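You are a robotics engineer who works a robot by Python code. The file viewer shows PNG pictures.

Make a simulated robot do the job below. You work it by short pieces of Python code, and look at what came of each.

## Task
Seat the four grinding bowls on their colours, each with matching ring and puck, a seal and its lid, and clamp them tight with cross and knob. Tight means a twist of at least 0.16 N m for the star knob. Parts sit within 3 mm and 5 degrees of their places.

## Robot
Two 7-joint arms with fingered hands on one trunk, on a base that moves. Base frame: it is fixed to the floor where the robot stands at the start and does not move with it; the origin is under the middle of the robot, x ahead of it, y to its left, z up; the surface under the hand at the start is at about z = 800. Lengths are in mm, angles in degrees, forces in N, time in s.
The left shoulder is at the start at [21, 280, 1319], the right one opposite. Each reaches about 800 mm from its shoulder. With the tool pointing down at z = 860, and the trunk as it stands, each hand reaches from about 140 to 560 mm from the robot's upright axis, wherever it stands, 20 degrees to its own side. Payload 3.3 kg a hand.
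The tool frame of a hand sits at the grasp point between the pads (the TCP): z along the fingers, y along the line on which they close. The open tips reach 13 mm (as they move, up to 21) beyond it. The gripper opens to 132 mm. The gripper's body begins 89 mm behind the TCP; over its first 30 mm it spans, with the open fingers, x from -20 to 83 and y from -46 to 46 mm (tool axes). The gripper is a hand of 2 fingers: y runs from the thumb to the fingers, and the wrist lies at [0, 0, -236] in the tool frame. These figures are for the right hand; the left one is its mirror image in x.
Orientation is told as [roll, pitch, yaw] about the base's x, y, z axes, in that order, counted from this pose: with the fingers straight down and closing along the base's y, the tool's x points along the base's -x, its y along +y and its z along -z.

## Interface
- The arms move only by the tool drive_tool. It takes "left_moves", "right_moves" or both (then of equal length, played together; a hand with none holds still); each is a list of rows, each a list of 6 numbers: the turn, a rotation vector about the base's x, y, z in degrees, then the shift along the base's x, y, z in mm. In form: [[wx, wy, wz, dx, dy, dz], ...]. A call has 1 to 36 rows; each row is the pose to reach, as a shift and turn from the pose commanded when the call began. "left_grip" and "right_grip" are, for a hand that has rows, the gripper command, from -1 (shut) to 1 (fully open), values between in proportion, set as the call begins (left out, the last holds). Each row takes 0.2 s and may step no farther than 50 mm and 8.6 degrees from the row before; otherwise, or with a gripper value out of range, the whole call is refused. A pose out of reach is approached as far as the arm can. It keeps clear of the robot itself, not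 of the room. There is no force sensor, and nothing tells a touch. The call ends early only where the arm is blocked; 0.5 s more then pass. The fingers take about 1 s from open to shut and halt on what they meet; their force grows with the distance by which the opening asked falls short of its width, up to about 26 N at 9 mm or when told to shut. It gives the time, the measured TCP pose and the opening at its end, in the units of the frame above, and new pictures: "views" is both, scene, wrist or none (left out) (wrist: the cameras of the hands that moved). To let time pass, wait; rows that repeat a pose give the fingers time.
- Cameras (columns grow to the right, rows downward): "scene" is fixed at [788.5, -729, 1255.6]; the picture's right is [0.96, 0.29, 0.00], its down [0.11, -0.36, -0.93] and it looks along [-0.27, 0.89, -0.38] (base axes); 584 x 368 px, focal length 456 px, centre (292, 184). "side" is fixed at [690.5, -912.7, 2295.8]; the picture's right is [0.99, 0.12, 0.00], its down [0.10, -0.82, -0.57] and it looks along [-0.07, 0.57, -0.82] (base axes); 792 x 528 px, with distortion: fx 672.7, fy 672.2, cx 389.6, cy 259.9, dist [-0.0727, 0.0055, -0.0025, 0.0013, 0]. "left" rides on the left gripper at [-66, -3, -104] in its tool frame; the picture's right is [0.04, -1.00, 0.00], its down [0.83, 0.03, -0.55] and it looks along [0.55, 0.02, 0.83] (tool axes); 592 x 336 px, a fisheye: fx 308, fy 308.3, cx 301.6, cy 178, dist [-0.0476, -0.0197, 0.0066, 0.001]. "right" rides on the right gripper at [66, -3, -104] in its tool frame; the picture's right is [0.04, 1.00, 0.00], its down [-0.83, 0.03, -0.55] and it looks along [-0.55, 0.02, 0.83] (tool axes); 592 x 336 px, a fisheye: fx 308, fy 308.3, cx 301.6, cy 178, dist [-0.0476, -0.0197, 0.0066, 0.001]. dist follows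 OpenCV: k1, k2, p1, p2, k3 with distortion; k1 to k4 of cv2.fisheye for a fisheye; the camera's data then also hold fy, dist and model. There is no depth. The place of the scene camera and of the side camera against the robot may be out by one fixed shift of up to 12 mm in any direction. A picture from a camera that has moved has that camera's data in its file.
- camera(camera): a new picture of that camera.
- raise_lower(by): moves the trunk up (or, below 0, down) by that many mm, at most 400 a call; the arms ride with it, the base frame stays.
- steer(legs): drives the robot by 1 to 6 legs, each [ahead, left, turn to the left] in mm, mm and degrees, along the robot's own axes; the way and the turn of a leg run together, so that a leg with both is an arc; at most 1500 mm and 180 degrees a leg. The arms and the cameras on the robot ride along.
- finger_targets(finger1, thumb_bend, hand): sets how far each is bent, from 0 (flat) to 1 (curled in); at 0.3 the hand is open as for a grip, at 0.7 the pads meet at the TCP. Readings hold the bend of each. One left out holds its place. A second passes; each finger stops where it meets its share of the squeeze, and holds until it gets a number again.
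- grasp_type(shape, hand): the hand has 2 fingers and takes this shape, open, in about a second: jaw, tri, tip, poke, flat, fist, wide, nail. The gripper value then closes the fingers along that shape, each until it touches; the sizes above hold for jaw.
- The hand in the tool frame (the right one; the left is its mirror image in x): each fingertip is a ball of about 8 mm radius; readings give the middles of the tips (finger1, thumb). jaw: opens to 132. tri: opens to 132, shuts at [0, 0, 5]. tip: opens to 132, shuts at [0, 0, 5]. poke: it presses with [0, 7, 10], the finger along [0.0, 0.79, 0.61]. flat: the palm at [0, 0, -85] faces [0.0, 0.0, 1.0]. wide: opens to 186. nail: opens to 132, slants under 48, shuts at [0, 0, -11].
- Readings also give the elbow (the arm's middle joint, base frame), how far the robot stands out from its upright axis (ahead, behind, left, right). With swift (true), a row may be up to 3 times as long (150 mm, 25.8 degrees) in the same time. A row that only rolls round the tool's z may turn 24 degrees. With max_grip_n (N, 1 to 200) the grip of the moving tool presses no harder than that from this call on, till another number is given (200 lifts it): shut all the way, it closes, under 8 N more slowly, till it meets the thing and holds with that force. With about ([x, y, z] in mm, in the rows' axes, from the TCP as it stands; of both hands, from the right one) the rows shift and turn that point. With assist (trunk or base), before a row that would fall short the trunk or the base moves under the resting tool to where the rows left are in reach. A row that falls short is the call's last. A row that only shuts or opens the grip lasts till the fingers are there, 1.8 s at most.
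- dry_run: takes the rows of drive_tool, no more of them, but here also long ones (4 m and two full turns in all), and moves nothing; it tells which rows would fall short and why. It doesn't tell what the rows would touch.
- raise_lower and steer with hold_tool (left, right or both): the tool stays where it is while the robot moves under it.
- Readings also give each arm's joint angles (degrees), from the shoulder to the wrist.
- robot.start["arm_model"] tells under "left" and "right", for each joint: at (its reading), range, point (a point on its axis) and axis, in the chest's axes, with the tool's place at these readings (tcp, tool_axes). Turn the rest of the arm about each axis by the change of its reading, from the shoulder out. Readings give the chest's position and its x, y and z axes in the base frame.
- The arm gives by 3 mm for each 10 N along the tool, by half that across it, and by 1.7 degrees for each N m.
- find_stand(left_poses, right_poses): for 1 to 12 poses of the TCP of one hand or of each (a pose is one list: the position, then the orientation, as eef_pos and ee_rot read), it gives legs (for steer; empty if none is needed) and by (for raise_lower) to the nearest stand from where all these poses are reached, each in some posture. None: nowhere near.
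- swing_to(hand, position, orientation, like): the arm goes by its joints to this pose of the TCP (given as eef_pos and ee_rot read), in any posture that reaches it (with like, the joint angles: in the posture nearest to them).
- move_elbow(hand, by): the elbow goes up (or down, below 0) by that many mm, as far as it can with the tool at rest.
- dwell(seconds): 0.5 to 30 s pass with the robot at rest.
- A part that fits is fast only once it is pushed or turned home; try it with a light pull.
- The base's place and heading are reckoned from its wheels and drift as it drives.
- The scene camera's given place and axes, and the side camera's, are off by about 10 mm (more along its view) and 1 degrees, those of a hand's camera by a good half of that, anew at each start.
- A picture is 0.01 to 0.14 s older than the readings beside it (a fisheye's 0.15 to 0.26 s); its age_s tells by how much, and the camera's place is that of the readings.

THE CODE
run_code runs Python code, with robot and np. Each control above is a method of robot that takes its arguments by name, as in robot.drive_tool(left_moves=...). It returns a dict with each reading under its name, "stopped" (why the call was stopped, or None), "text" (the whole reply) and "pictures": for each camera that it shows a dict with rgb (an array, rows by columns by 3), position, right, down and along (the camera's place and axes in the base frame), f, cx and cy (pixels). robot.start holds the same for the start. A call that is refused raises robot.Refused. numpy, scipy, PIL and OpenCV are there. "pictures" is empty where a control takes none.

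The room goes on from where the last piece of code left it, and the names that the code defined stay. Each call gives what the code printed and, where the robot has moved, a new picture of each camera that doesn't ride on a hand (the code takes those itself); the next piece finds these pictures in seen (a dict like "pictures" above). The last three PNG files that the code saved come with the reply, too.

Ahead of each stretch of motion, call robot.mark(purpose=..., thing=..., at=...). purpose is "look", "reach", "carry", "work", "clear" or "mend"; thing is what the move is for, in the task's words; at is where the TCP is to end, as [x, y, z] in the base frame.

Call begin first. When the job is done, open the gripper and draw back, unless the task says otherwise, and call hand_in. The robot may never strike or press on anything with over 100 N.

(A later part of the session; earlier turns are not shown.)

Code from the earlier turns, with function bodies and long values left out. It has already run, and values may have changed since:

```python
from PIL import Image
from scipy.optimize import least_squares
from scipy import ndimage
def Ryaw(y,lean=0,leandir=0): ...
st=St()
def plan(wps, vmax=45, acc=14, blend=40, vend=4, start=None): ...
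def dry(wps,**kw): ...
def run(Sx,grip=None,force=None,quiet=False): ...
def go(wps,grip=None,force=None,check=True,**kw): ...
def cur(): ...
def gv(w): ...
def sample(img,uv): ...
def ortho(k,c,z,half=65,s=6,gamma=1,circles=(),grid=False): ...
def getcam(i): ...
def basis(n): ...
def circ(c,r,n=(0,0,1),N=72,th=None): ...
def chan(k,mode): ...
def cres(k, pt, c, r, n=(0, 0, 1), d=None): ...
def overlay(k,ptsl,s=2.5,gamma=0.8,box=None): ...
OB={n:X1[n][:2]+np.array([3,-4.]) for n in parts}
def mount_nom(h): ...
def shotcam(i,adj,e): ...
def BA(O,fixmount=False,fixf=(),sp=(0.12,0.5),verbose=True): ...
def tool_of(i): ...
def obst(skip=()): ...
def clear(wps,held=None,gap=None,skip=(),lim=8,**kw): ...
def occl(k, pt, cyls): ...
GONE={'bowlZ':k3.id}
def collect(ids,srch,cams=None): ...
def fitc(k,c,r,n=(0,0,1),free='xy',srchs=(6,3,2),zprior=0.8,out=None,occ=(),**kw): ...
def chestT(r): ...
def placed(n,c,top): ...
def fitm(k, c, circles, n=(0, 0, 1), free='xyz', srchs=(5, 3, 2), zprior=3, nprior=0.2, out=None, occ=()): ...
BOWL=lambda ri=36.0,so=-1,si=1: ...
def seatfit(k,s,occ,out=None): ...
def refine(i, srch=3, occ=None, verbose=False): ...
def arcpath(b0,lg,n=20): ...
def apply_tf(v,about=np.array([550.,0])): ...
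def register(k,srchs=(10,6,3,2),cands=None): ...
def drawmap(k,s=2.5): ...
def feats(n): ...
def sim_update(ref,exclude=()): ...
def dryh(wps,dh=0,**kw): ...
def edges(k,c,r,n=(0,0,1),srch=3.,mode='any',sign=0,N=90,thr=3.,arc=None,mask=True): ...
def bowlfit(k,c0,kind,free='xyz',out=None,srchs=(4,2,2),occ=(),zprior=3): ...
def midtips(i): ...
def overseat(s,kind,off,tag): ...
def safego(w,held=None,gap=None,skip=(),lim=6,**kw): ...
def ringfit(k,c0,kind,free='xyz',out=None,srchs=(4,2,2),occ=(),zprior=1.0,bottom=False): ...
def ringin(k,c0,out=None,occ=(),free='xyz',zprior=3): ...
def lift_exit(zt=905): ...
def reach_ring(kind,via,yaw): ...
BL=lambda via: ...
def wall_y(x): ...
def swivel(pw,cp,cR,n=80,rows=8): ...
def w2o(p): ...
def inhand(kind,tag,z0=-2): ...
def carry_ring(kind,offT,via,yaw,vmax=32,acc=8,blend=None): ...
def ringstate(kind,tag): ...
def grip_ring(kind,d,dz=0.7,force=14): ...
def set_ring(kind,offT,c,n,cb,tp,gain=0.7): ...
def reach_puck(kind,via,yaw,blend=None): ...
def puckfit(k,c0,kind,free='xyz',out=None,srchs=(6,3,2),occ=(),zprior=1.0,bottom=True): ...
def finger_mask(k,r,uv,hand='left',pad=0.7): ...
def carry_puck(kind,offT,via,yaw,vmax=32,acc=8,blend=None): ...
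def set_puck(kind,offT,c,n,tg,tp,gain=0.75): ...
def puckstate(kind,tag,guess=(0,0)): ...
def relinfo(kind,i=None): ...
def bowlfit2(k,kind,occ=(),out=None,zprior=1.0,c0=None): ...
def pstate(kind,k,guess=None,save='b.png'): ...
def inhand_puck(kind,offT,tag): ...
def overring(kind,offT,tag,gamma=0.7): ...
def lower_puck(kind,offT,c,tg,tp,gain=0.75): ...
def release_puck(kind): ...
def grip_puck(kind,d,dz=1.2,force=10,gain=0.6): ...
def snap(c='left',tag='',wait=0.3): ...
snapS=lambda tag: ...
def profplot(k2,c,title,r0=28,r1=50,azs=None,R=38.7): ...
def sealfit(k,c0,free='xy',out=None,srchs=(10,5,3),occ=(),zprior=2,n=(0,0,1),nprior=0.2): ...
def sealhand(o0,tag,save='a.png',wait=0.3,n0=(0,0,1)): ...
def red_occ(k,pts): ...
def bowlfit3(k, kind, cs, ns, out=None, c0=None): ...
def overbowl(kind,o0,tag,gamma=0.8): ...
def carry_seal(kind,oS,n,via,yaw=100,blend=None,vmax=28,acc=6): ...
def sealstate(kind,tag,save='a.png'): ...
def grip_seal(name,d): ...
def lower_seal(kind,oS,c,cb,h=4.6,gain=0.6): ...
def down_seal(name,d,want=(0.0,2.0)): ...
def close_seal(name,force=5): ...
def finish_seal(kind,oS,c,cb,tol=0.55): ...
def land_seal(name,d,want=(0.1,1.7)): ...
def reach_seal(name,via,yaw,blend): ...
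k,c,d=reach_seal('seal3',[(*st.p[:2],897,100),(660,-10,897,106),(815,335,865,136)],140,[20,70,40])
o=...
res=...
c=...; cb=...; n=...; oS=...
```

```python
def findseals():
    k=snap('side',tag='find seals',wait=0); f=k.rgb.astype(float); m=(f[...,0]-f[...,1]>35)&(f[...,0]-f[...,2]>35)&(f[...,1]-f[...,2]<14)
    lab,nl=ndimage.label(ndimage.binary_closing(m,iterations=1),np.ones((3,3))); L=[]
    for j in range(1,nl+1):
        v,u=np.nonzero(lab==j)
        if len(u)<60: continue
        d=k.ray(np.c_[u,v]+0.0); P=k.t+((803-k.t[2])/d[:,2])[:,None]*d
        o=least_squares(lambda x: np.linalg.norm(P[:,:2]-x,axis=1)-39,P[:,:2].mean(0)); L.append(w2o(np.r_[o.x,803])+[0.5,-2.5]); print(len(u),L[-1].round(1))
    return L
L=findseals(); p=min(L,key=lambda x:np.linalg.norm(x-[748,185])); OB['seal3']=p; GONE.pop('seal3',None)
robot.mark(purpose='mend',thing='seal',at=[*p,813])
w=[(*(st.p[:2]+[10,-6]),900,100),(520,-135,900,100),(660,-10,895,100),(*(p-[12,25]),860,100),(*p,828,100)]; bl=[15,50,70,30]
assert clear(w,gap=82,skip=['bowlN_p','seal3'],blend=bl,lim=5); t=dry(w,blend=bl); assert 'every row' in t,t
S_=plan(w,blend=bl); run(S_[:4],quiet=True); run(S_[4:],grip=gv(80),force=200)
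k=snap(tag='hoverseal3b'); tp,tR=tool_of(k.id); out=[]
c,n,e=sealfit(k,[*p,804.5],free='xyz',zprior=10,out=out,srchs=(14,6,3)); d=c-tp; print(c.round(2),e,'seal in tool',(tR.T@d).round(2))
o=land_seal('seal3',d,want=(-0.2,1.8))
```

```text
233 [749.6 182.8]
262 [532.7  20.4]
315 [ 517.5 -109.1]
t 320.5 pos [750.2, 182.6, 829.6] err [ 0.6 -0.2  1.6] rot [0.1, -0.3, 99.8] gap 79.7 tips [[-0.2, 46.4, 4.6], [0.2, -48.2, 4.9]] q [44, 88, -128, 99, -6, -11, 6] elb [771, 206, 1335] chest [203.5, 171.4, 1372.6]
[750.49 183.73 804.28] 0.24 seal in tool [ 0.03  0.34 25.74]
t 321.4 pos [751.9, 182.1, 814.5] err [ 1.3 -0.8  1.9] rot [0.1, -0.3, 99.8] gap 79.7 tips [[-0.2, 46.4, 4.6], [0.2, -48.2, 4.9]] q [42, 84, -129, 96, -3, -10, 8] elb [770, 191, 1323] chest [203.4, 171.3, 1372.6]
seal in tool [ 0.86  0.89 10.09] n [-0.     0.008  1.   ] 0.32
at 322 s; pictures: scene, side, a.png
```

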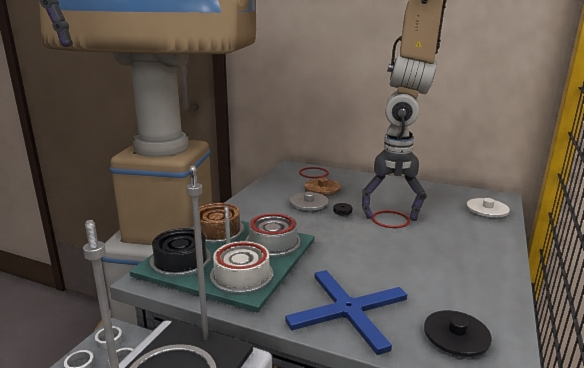

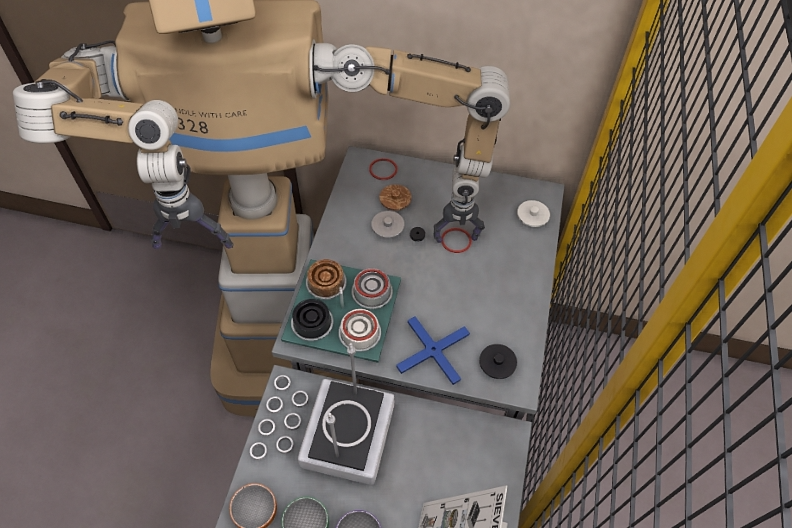

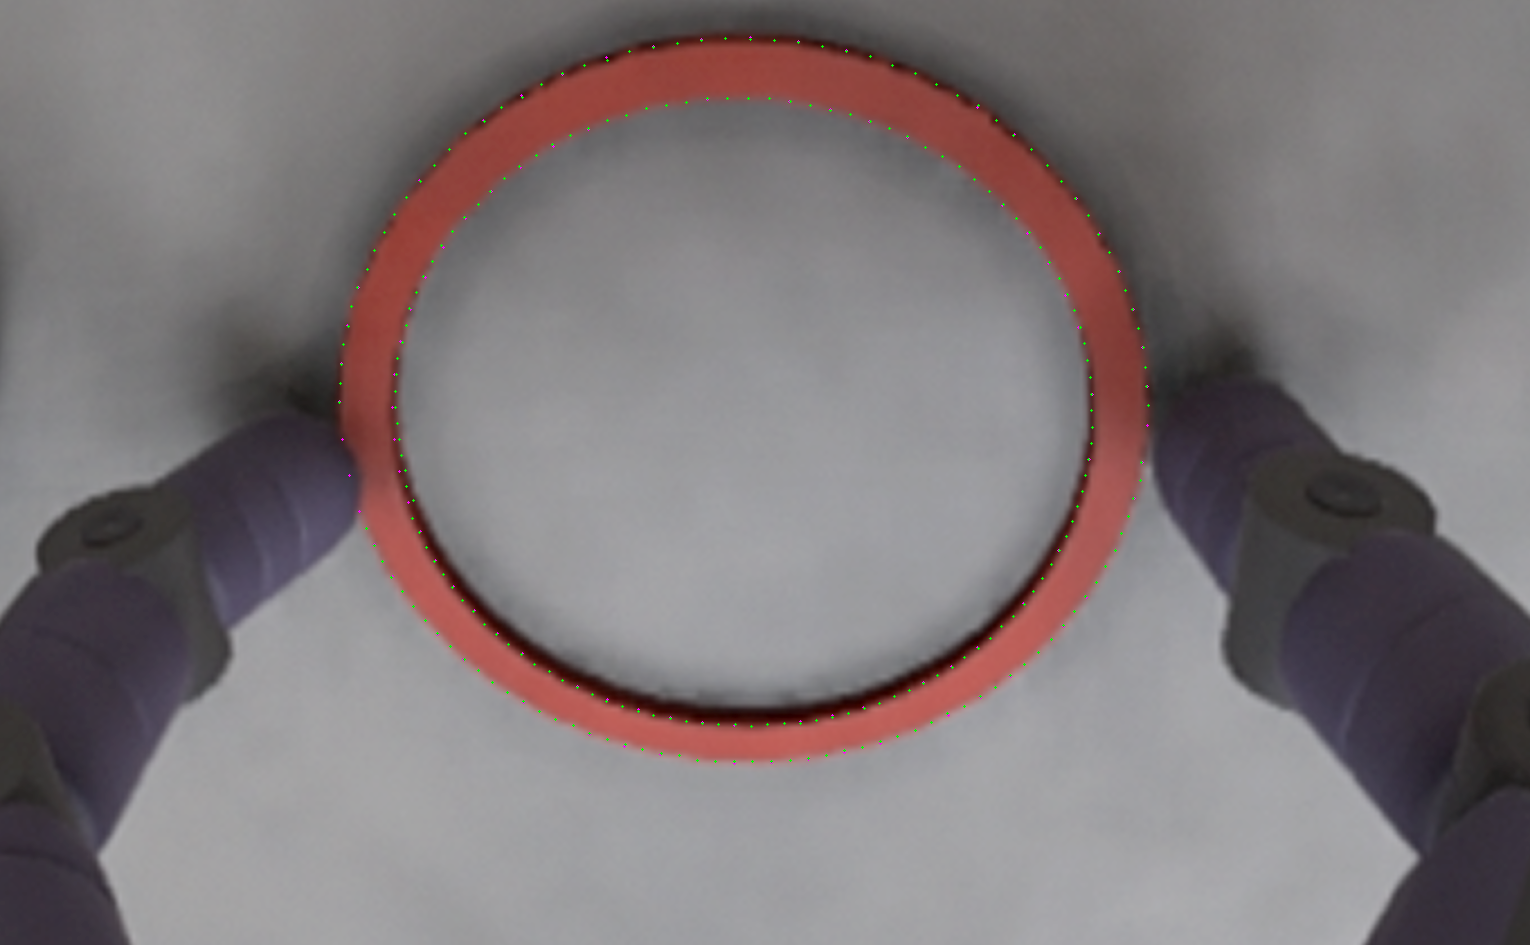

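```python
R=Ryaw(st.yaw); run([cur()+[*(R@np.array([1.1,-0.3,0]))[:2],0.1,0,0,0]])
k,c,n,o,_=sealhand([0,1,10],'landseal3b',save=None,wait=0.5)
res=None
if 9.4<o[2]<10.9: res=close_seal('seal3')
```

```text
t 321.9 pos [751.5, 182.1, 814.8] err [0.4 0.2 2.1] rot [0.1, -0.3, 99.8] gap 79.7 tips [[-0.2, 46.4, 4.6], [0.2, -48.2, 4.9]] q [42, 84, -129, 96, -3, -10, 8] elb [768, 195, 1324] chest [203.4, 171.3, 1372.6]
seal in tool [0.77 0.55 9.87] n [0.001 0.007 1.   ] 0.3
t 322.8 pos [751.5, 182.0, 814.8] err [0.4 0.1 2.1] rot [0.1, -0.3, 99.8] gap 60.0 tips [[0.3, 34.6, -6.0], [-0.3, -36.7, -4.7]] q [42, 84, -129, 96, -3, -10, 8] elb [768, 195, 1324] chest [203.4, 171.3, 1372.6]
seal in tool [ 0.07 -0.14 10.32] n [0.002 0.009 1.   ] 0.29
not lifted
at 324 s; pictures: scene, side, b.png
```

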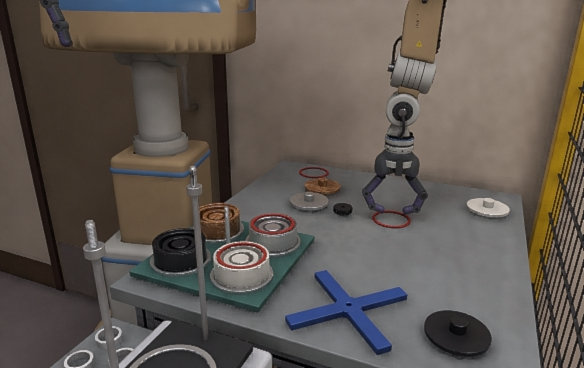

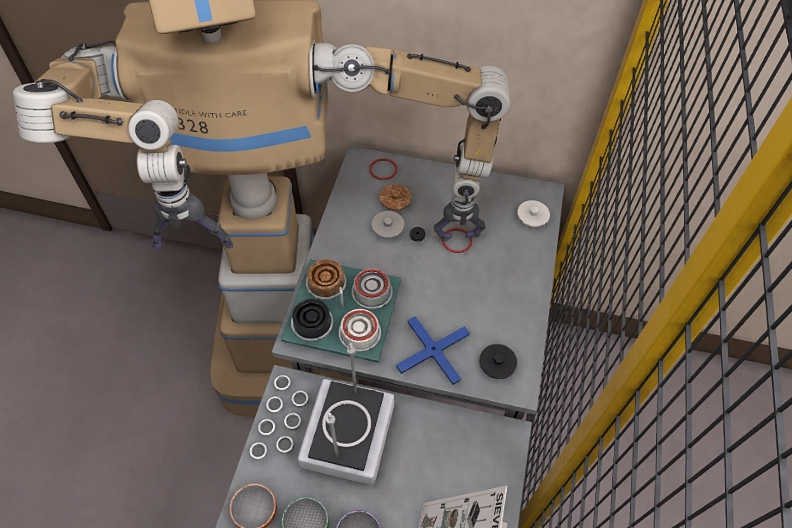

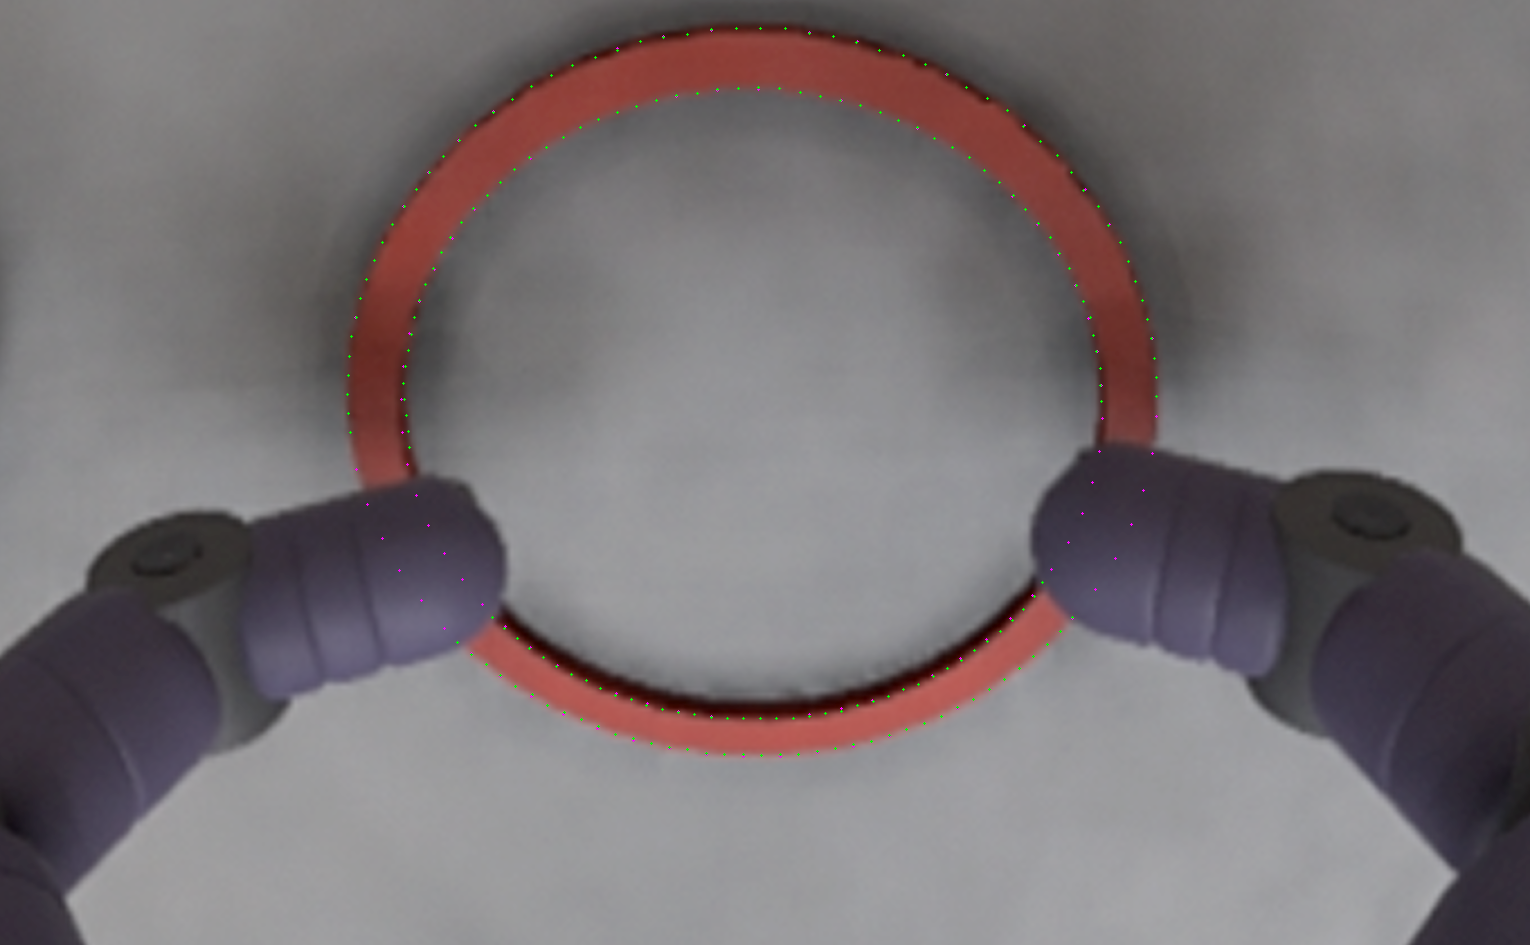

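```python
print(st.p)
robot.mark(purpose='mend',thing='seal',at=[*st.p[:2],812])
z=st.p[2]; R=Ryaw(st.yaw); t=st.p[:2]+(R@np.array([0,-1.3,0]))[:2]
run([cur()+[0,0,3.5,0,0,0],[*t,z+6,st.yaw,0,0]],quiet=True)
run([cur()],grip=gv(79),force=200)
run([[*t,z_,st.yaw,0,0] for z_ in (815.8,813.4,812.2,811.8)])
k,c,n,o,_=sealhand([0,1,10],'landseal3c',save='a.png',wait=0.5)
res=None
if 8.8<o[2]<10.5: res=close_seal('seal3')
```

```text
[751.062137   181.87882553 812.66269618]
t 326.1 pos [752.4, 181.1, 820.2] err [ 0.1 -1.   1.5] rot [0.1, -0.3, 99.8] gap 78.6 tips [[-0.2, 48.1, 4.7], [-0.7, -47.5, 3.5]] q [42, 86, -128, 97, -4, -10, 7] elb [769, 196, 1330] chest [203.4, 171.3, 1372.6]
t 327.3 pos [752.9, 181.9, 814.3] err [ 0.6 -0.2  2.5] rot [0.2, -0.3, 99.8] gap 78.7 tips [[-0.2, 48.1, 4.7], [-0.7, -47.5, 3.5]] q [42, 84, -128, 95, -3, -10, 8] elb [768, 194, 1322] chest [203.2, 171.2, 1372.7]
seal in tool [0.42 0.4  9.51] n [0.    0.007 1.   ] 0.29
t 328.2 pos [753.4, 182.6, 816.5] err [1.1 0.5 4.7] rot [0.2, -0.3, 99.8] gap 68.7 tips [[0.0, 38.6, 3.0], [-0.2, -39.6, 1.0]] q [42, 84, -128, 95, -3, -10, 8] elb [770, 196, 1320] chest [203.1, 171.4, 1372.7]
seal in tool [ 0.52 -2.64  9.21] n [-0.004  0.003  1.   ] 0.33
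t 329.8 pos [753.4, 181.8, 826.1] err [ 1.1 -0.3  1.3] rot [0.1, -0.3, 99.8] gap 68.7 tips [[-0.5, 39.9, 3.6], [-0.3, -39.2, -0.5]] q [43, 87, -127, 98, -6, -10, 7] elb [770, 205, 1333] chest [203.4, 171.3, 1372.6]
seal in tool [ 0.6  -1.08  9.27] n [-0.041  0.009  0.999] 0.34
seal in tool [ 0.6  -1.06  9.26] n [-0.041  0.008  0.999] 0.33
at 330 s; pictures: scene, side, a.png, b.png, c.png
```

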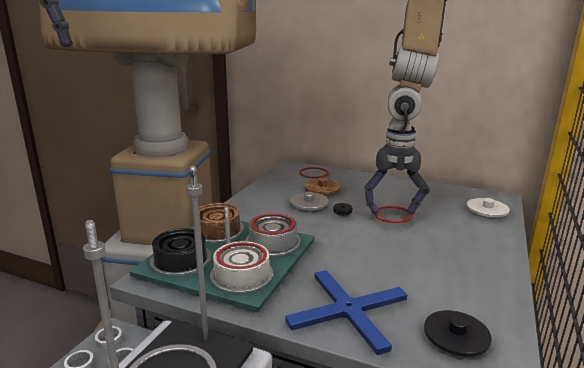

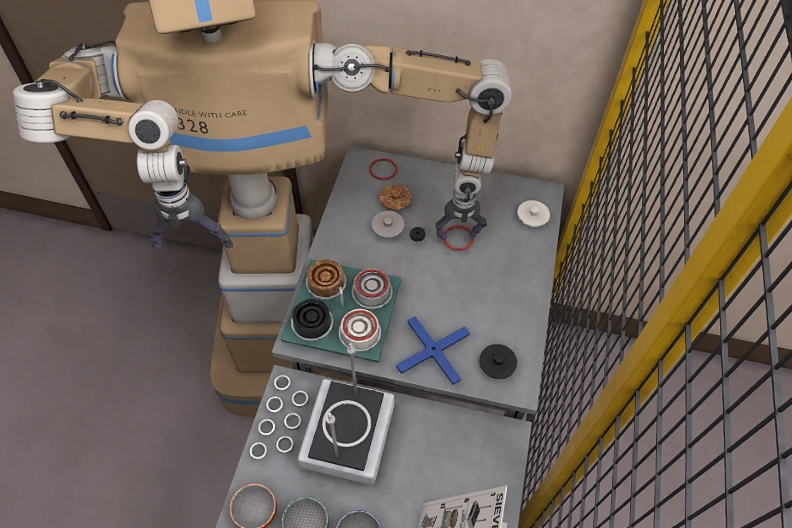

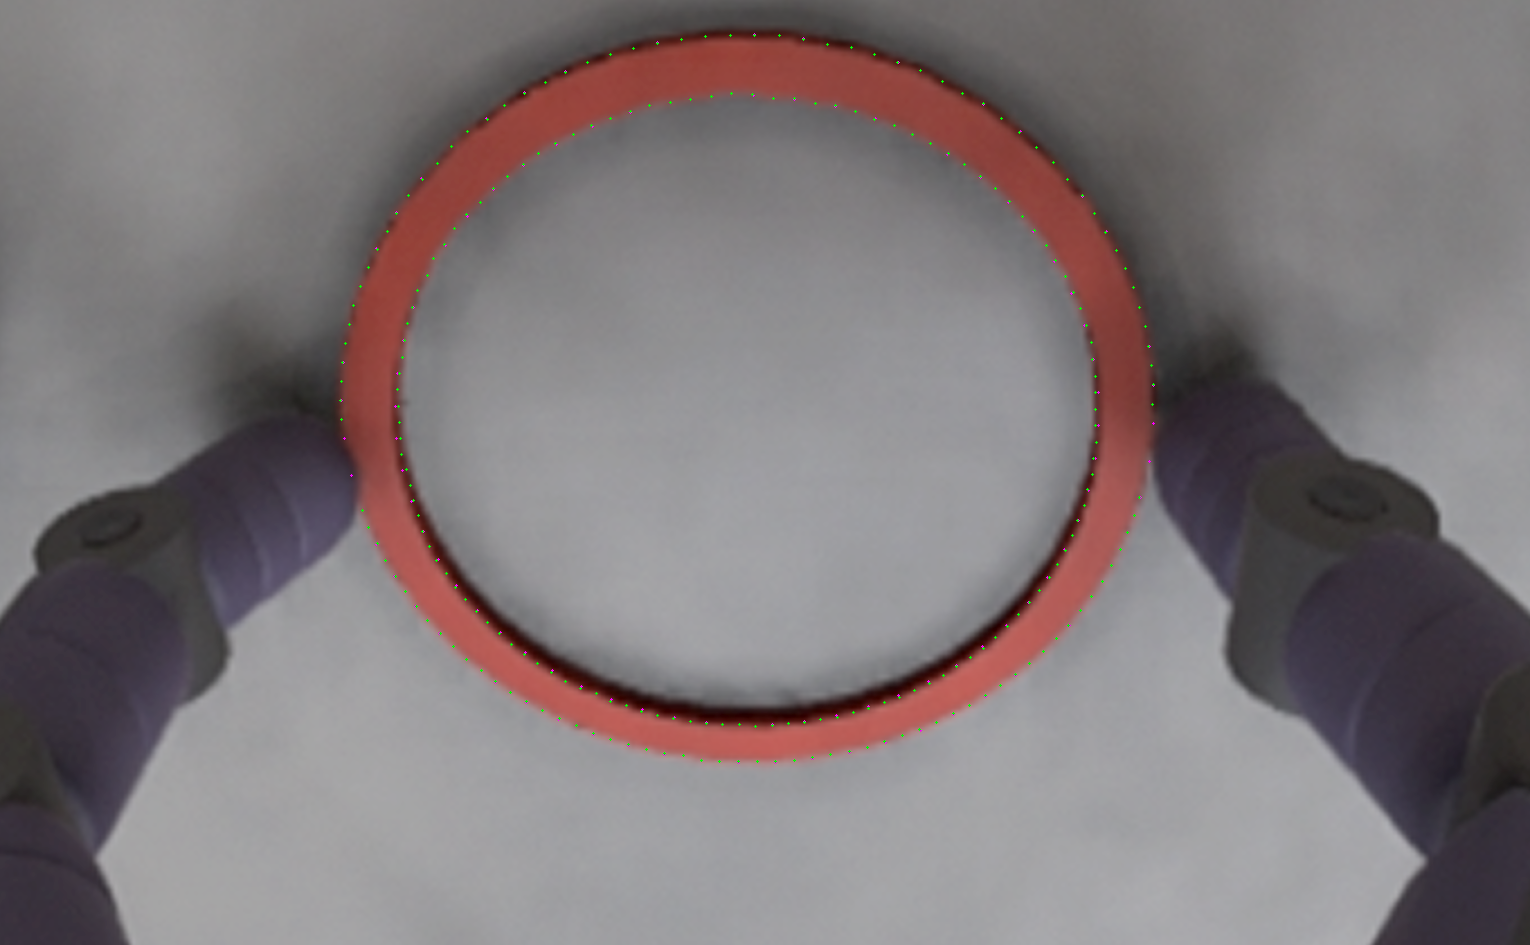

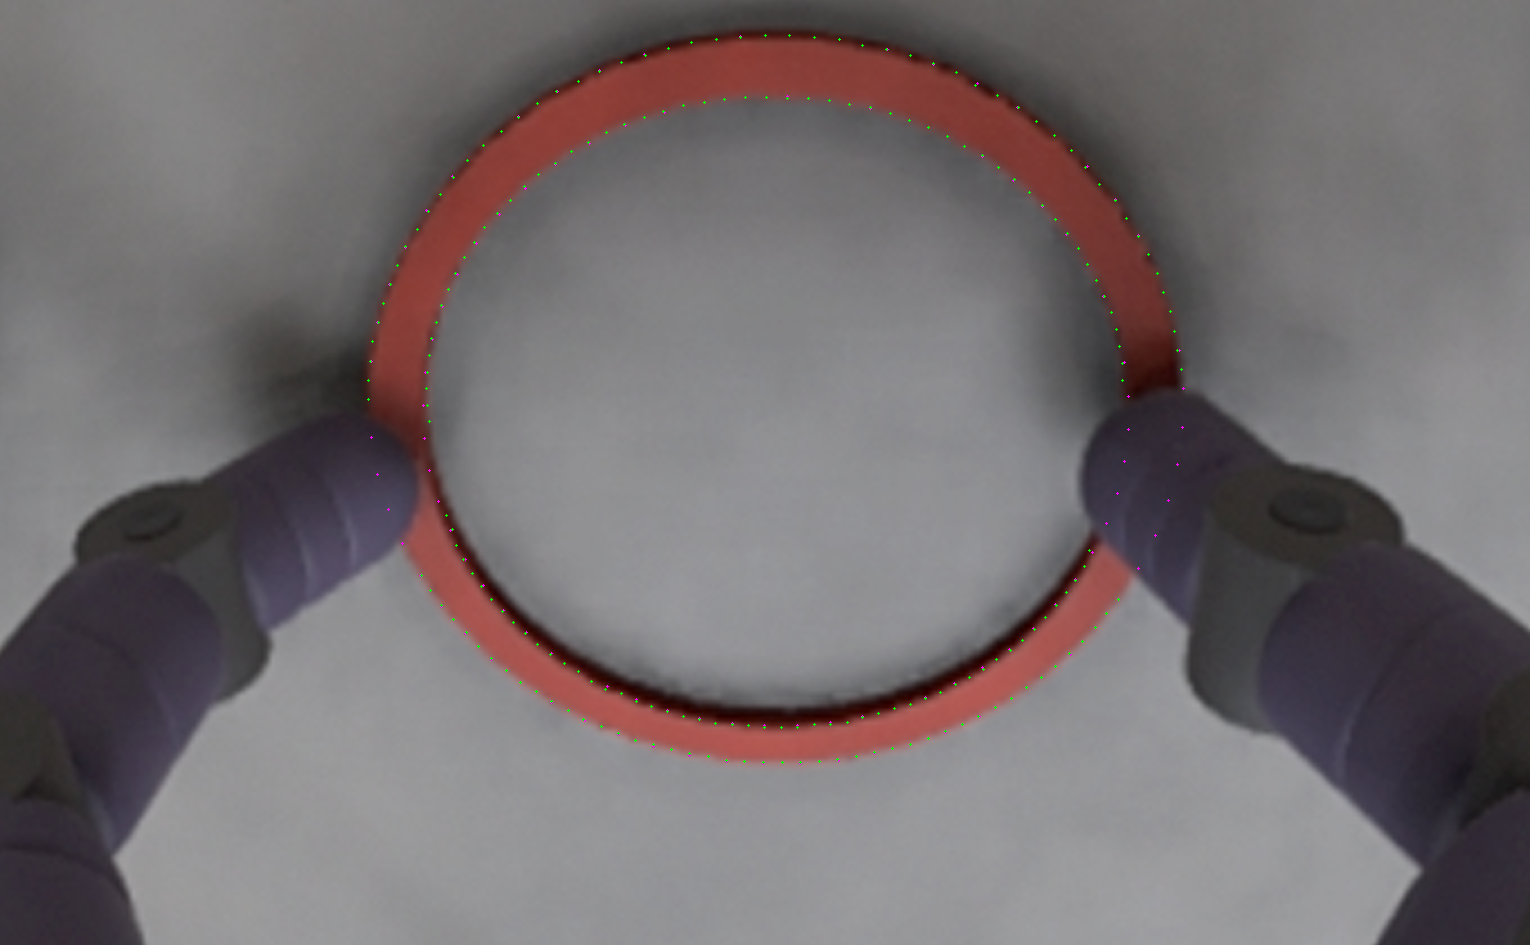

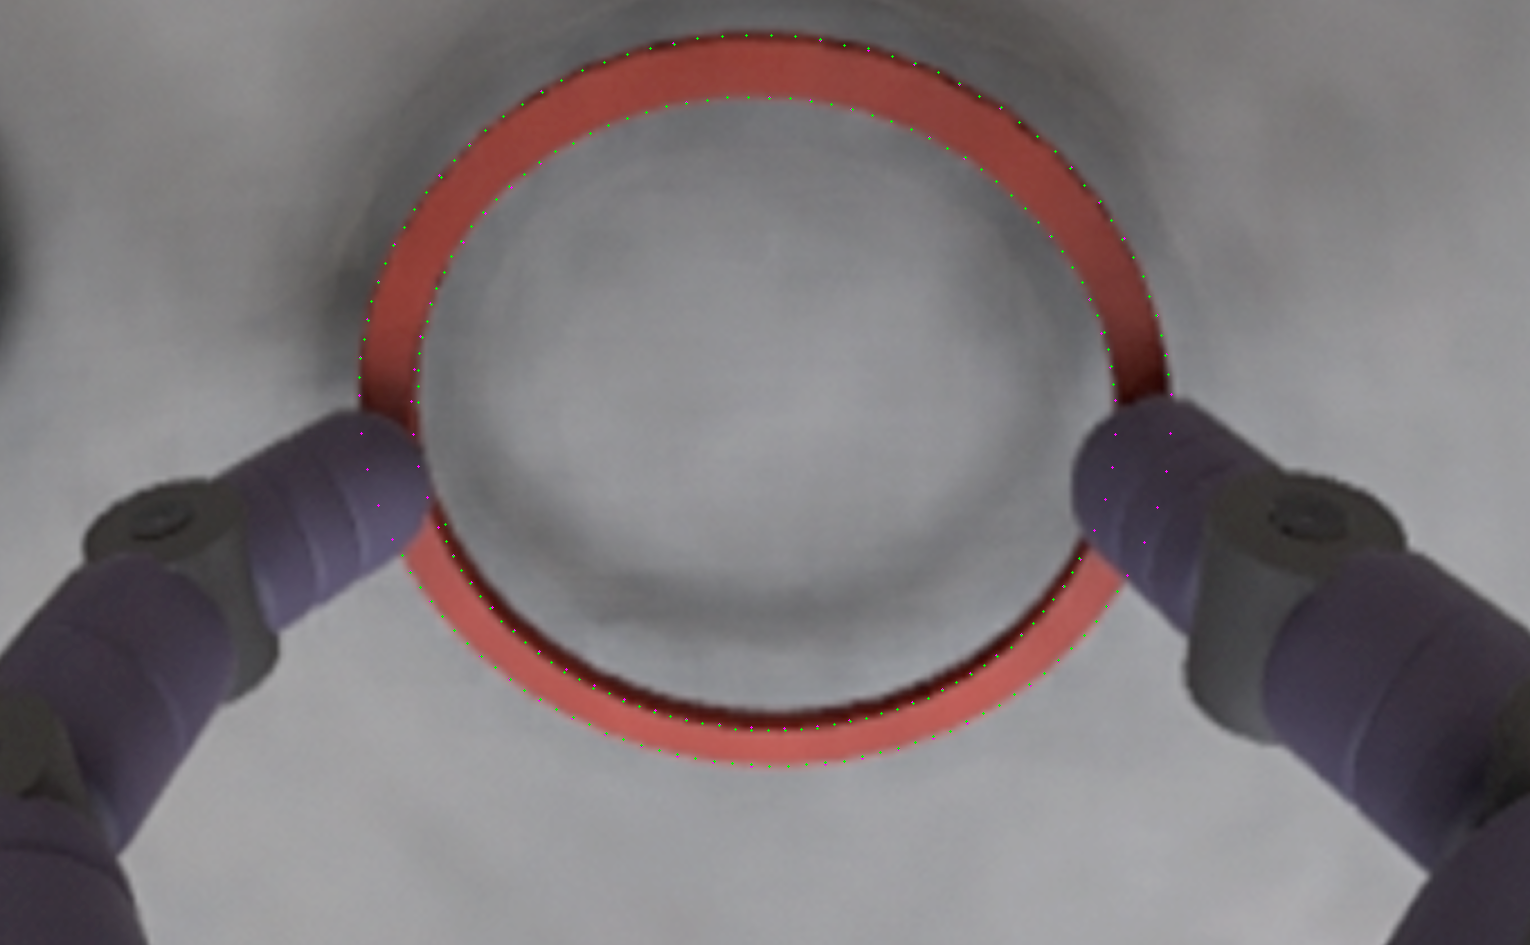

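```python
print({k:np.round(v,1) for k,v in OB.items()})
n,oS=res
via=[(742,140,828,100),(695,60,856,100),(632,-58,888,100),(545,-140,892,100),(440,-136,890,100)]
k,c,n,oS,cb=carry_seal('N',oS,n,via,yaw=100,blend=[30,40,50,50,30,12],vmax=22,acc=4.5)
print(st.r['left_finger_gap'],c,cb,oS,n)
```

```text
{'cross': array([ 707.1, -160.1]), 'seal4': array([523.3, 422.8]), 'knob': array([643.2, 185. ]), 'lidN': array([ 866.9, -177.9]), 'lidZ': array([963.6, 295.3]), 'lidS': array([558. , 213.1]), 'lidA': array([571.3, 316.9]), 'seatA': array([417.1,   0.1]), 'seatN': array([ 400.3, -122.5]), 'seatS': array([539.7, -16.8]), 'seatZ': array([ 522.8, -139.6]), 'post': array([470. , -69.7]), 'bowlZ_p': array([ 521. , -138.8]), 'bowlS_p': array([538.3, -15.6]), 'bowlN_p': array([ 398.4, -121.5]), 'bowlA_p': array([415.8,   1. ])}
t 336.0 pos [398.4, -122.1, 878.3] err [ 0.7 -1.   1.6] rot [2.4, -0.7, 100.0] gap 68.1 tips [[-0.4, 38.7, 4.3], [-0.3, -39.2, -0.5]] q [64, 22, -98, 92, -71, -24, 71] elb [591, -52, 1246] chest [201.8, 170.0, 1372.7]
seal in tool [ 0.47 -2.05  9.22] n [0.006 0.016 1.   ] 0.36
bowl [ 398.4 -122.3  856.8] 147 0.38 bowl-seal [ -1.55  -0.07 -12.37] tp-bowl [-0.1  0.1 21.7]
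68.1 [ 399.91220662 -122.20493499  869.13490019] [ 398.36562855 -122.27857972  856.76114757] [ 0.47257352 -2.04713749  9.22212612] [0.00596889 0.01625538 0.99985006]
at 336 s; pictures: scene, side, a.png
```

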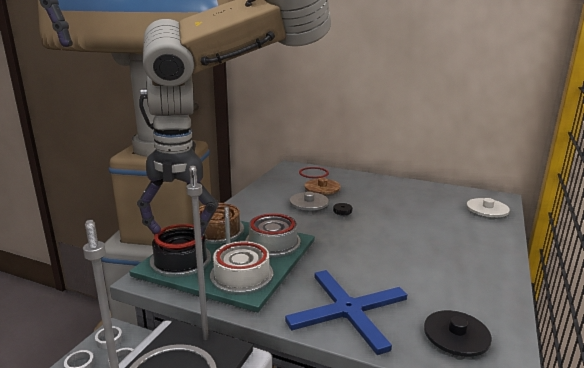

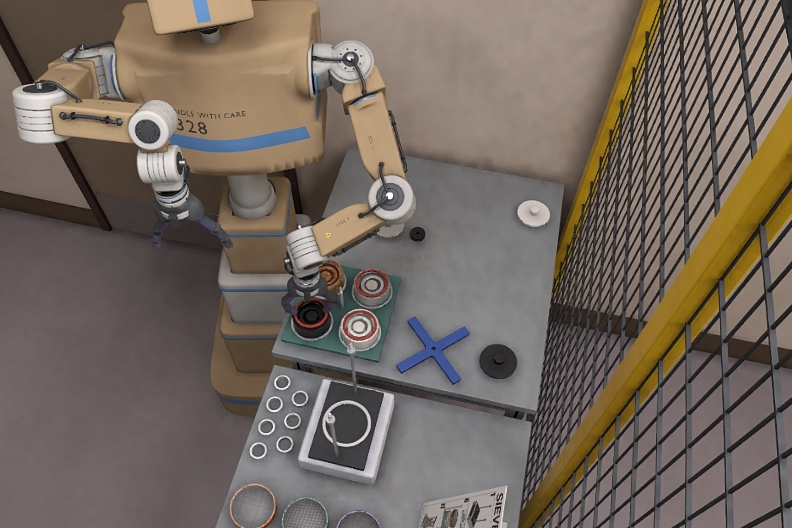

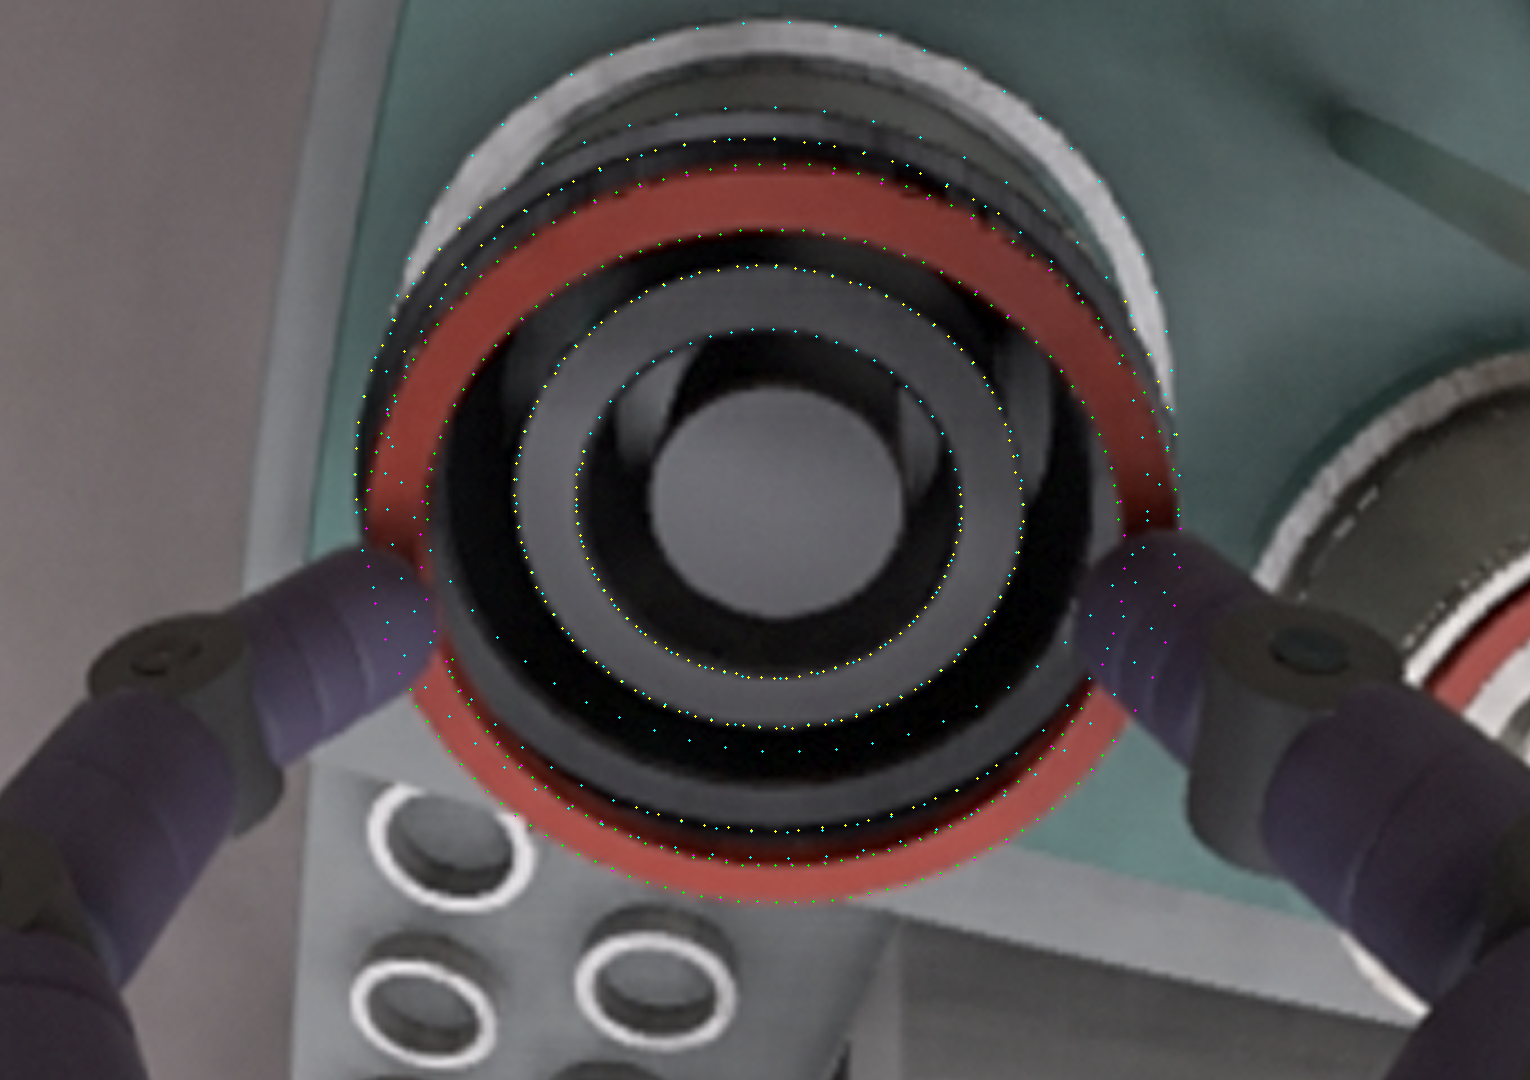

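```python
k,c,n,oS,cb=lower_seal('N',oS,c,cb,h=3.6)
print(st.r['left_finger_gap'])
```

```text
t 337.1 pos [396.2, -122.1, 870.0] err [-0.5 -0.9  2.1] rot [2.4, -0.7, 100.0] gap 68.1 tips [[-0.4, 38.7, 4.3], [-0.3, -39.2, -0.5]] q [63, 21, -98, 90, -69, -24, 70] elb [587, -50, 1240] chest [201.7, 170.1, 1372.7]
seal in tool [ 0.43 -2.03  8.97] n [0.005 0.013 1.   ] 0.22
bowl [ 398.  -121.9  858.9] 151 0.32 bowl-seal [ 0.2  -0.41 -2.53] tp-bowl [-1.9  0.4 11.6]
68.1
at 337 s; pictures: scene, side, a.png
```

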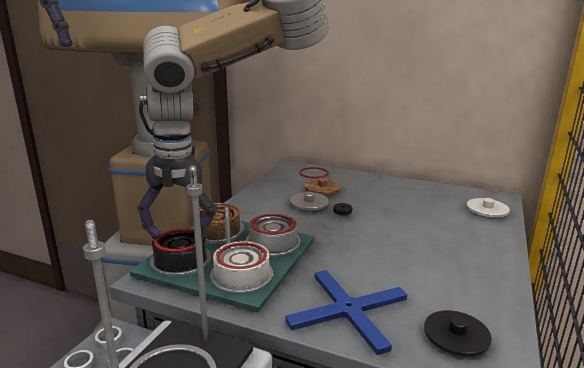

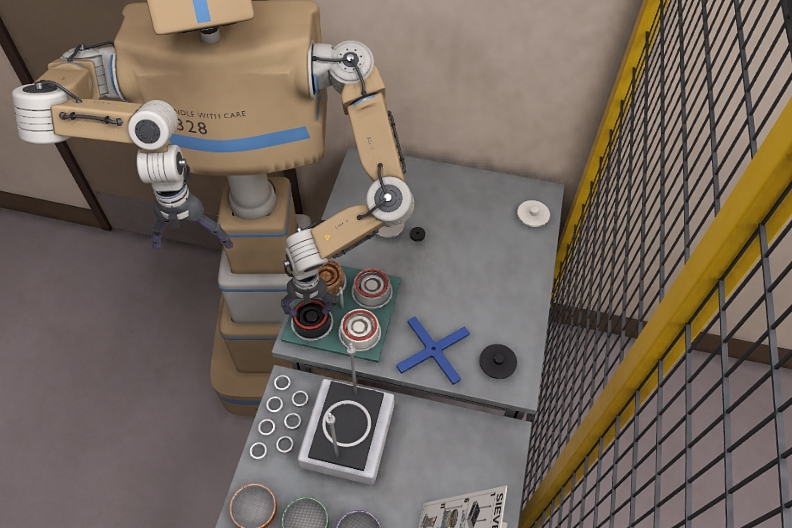

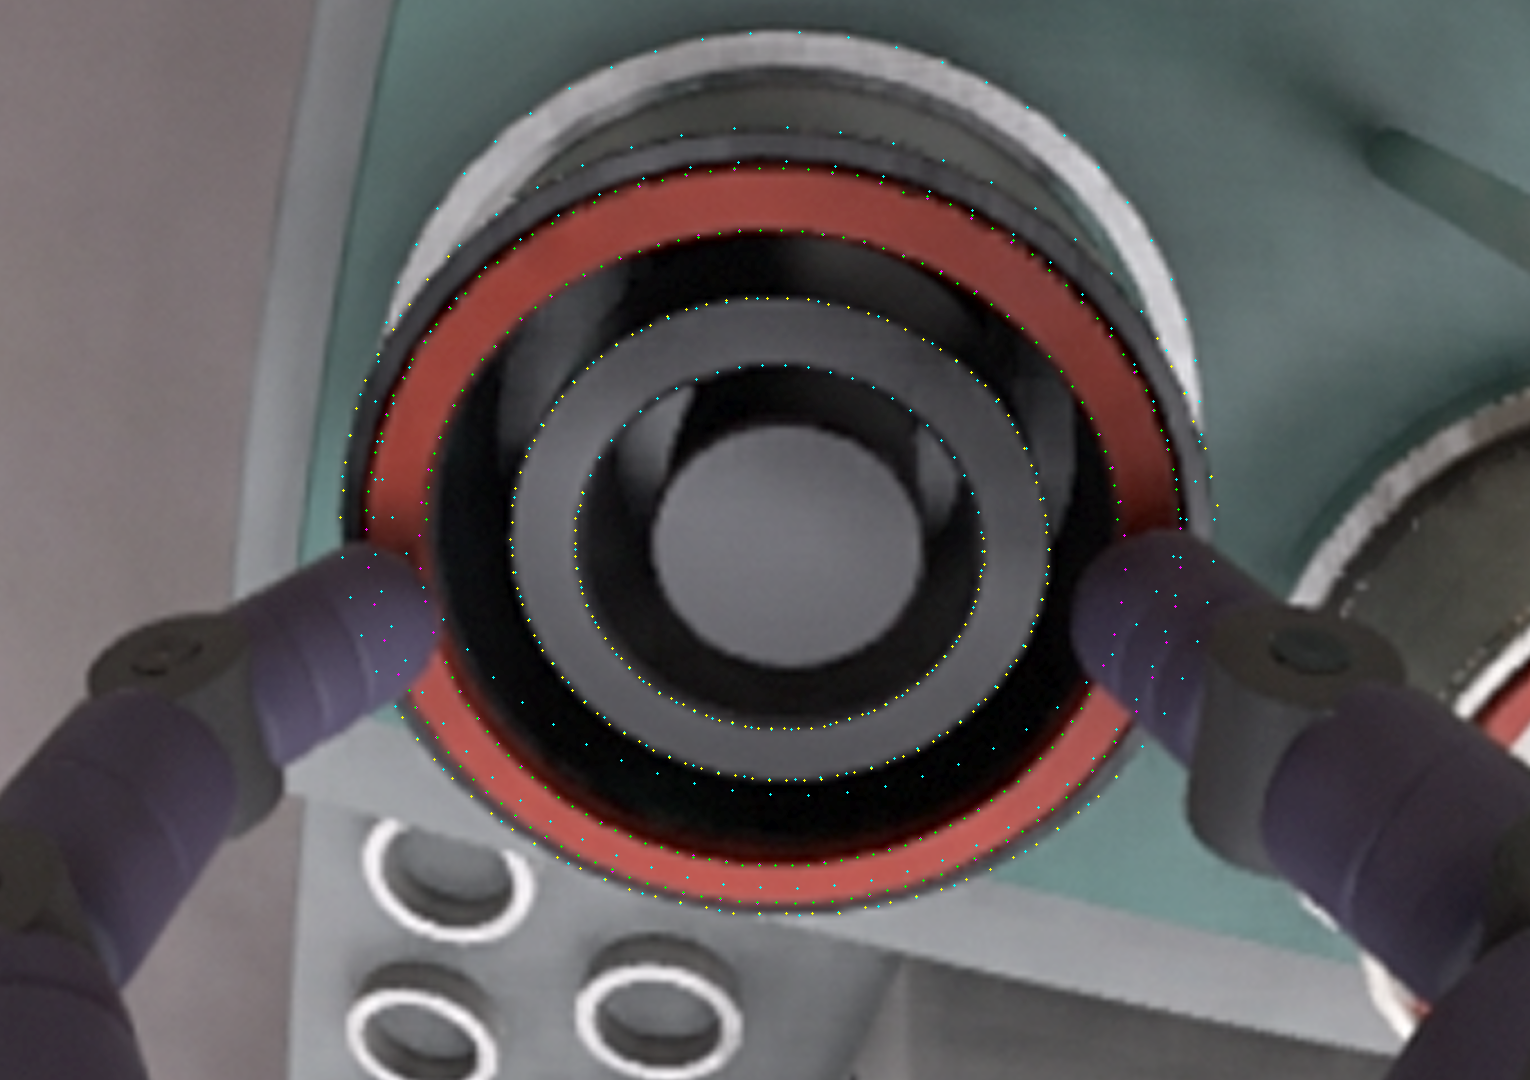

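```python
rr=finish_seal('N',oS,c,cb,tol=0.8)
```

```text
t 339.6 pos [396.1, -121.5, 871.1] err [-0.6 -0.3  3.2] rot [2.3, -0.8, 100.0] gap 79.1 tips [[0.0, 45.3, 5.2], [0.1, -50.3, 4.3]] q [63, 21, -98, 91, -69, -24, 70] elb [590, -52, 1241] chest [201.9, 170.2, 1372.7]
seal-bowl [ 0.28 -0.36  0.75] n [0.003 0.    1.   ] 0.19 bowl [ 399.5 -121.   858.9] 156 0.3
at 340 s; pictures: scene, side, b.png
```

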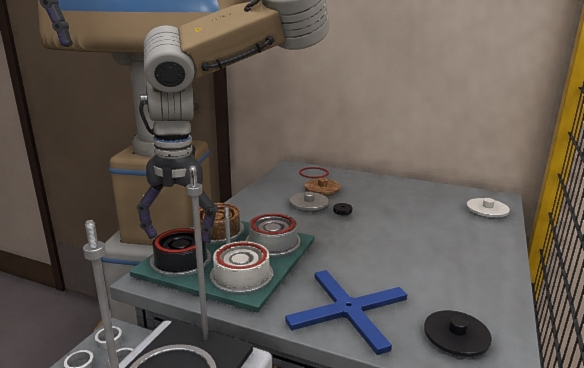

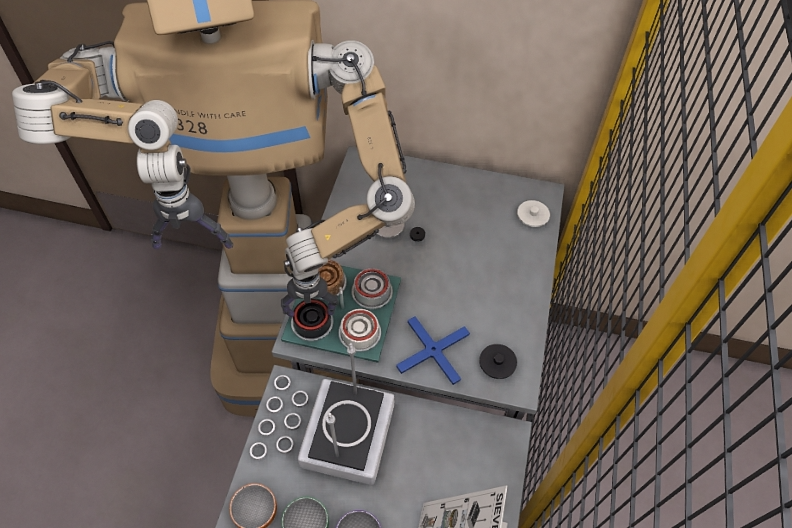

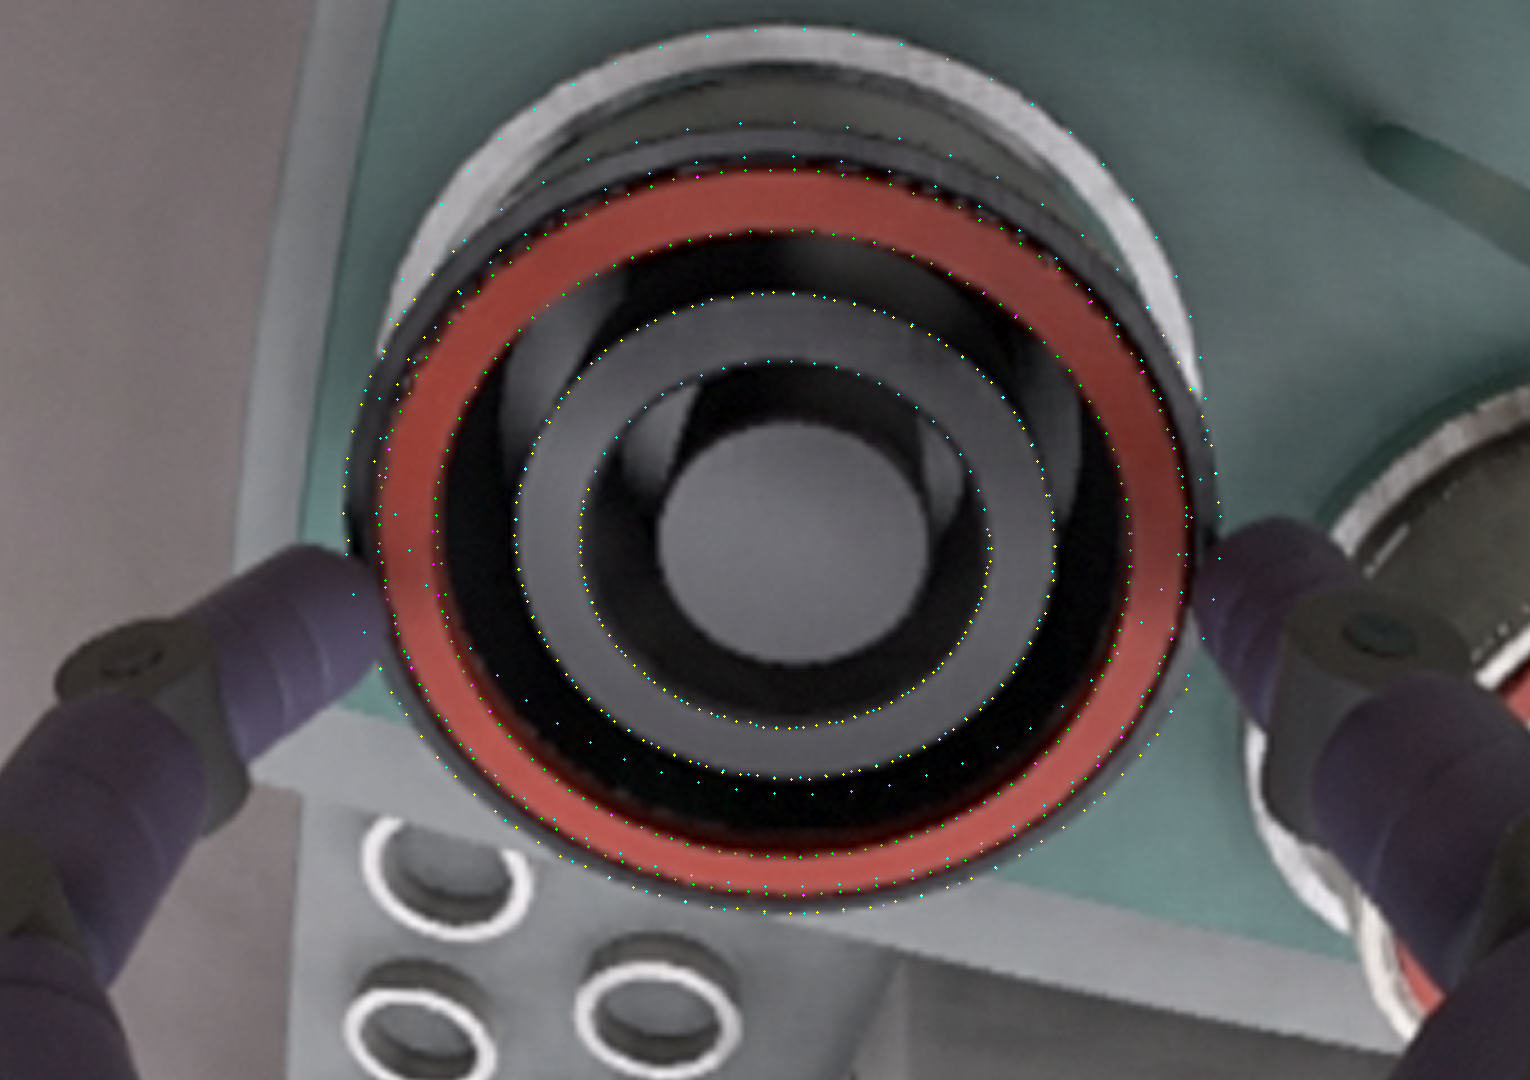

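```python
am=robot.start['arm_model']['left']
print([j['range'] for j in am['joints']] if 'joints' in am else am)
print(findseals())
```

```text
{'at': [118.6, 29.69, -91.37, 129.95, -83.54, 26.82, -78.42], 'range': [[-66.0, 170.0], [-23.0, 147.0], [-147.0, 147.0], [2.0, 144.0], [-84.0, 84.0], [-115.0, 115.0], [-172.0, 172.0]], 'point': [[15.3, 213.0, 1.1], [15.3, 279.0, 1.2], [81.8, 322.2, 37.8], [249.6, 398.5, 129.4], [245.0, 198.7, 122.0], [277.0, 192.4, 59.2], [277.6, 192.4, 4.2]], 'axis': [[0.0, -1.0, -0.0009], [-0.4818, -0.0008, 0.8763], [-0.7613, -0.4949, -0.419], [0.4713, 0.0216, -0.8817], [-0.8696, 0.1784, -0.4605], [0.1994, 0.9799, 0.003], [-0.0108, -0.0008, 0.9999]], 'slides': [False, False, False, False, False, False, False], 'tcp': [279.6, 192.6, -177.1], 'tool_axes': [[-0.9999, -0.0013, -0.0108], [-0.0013, 1.0, 0.0008], [0.0108, 0.0008, -0.9999]]}
253 [532.7  20.5]
207 [389.3 -91.9]
309 [ 517.5 -109.1]
[array([532.71110915,  20.47638663]), array([389.2503385 , -91.93094933]), array([ 517.47743227, -109.11251532])]
at 340 s; pictures: none, as the robot has not moved
```

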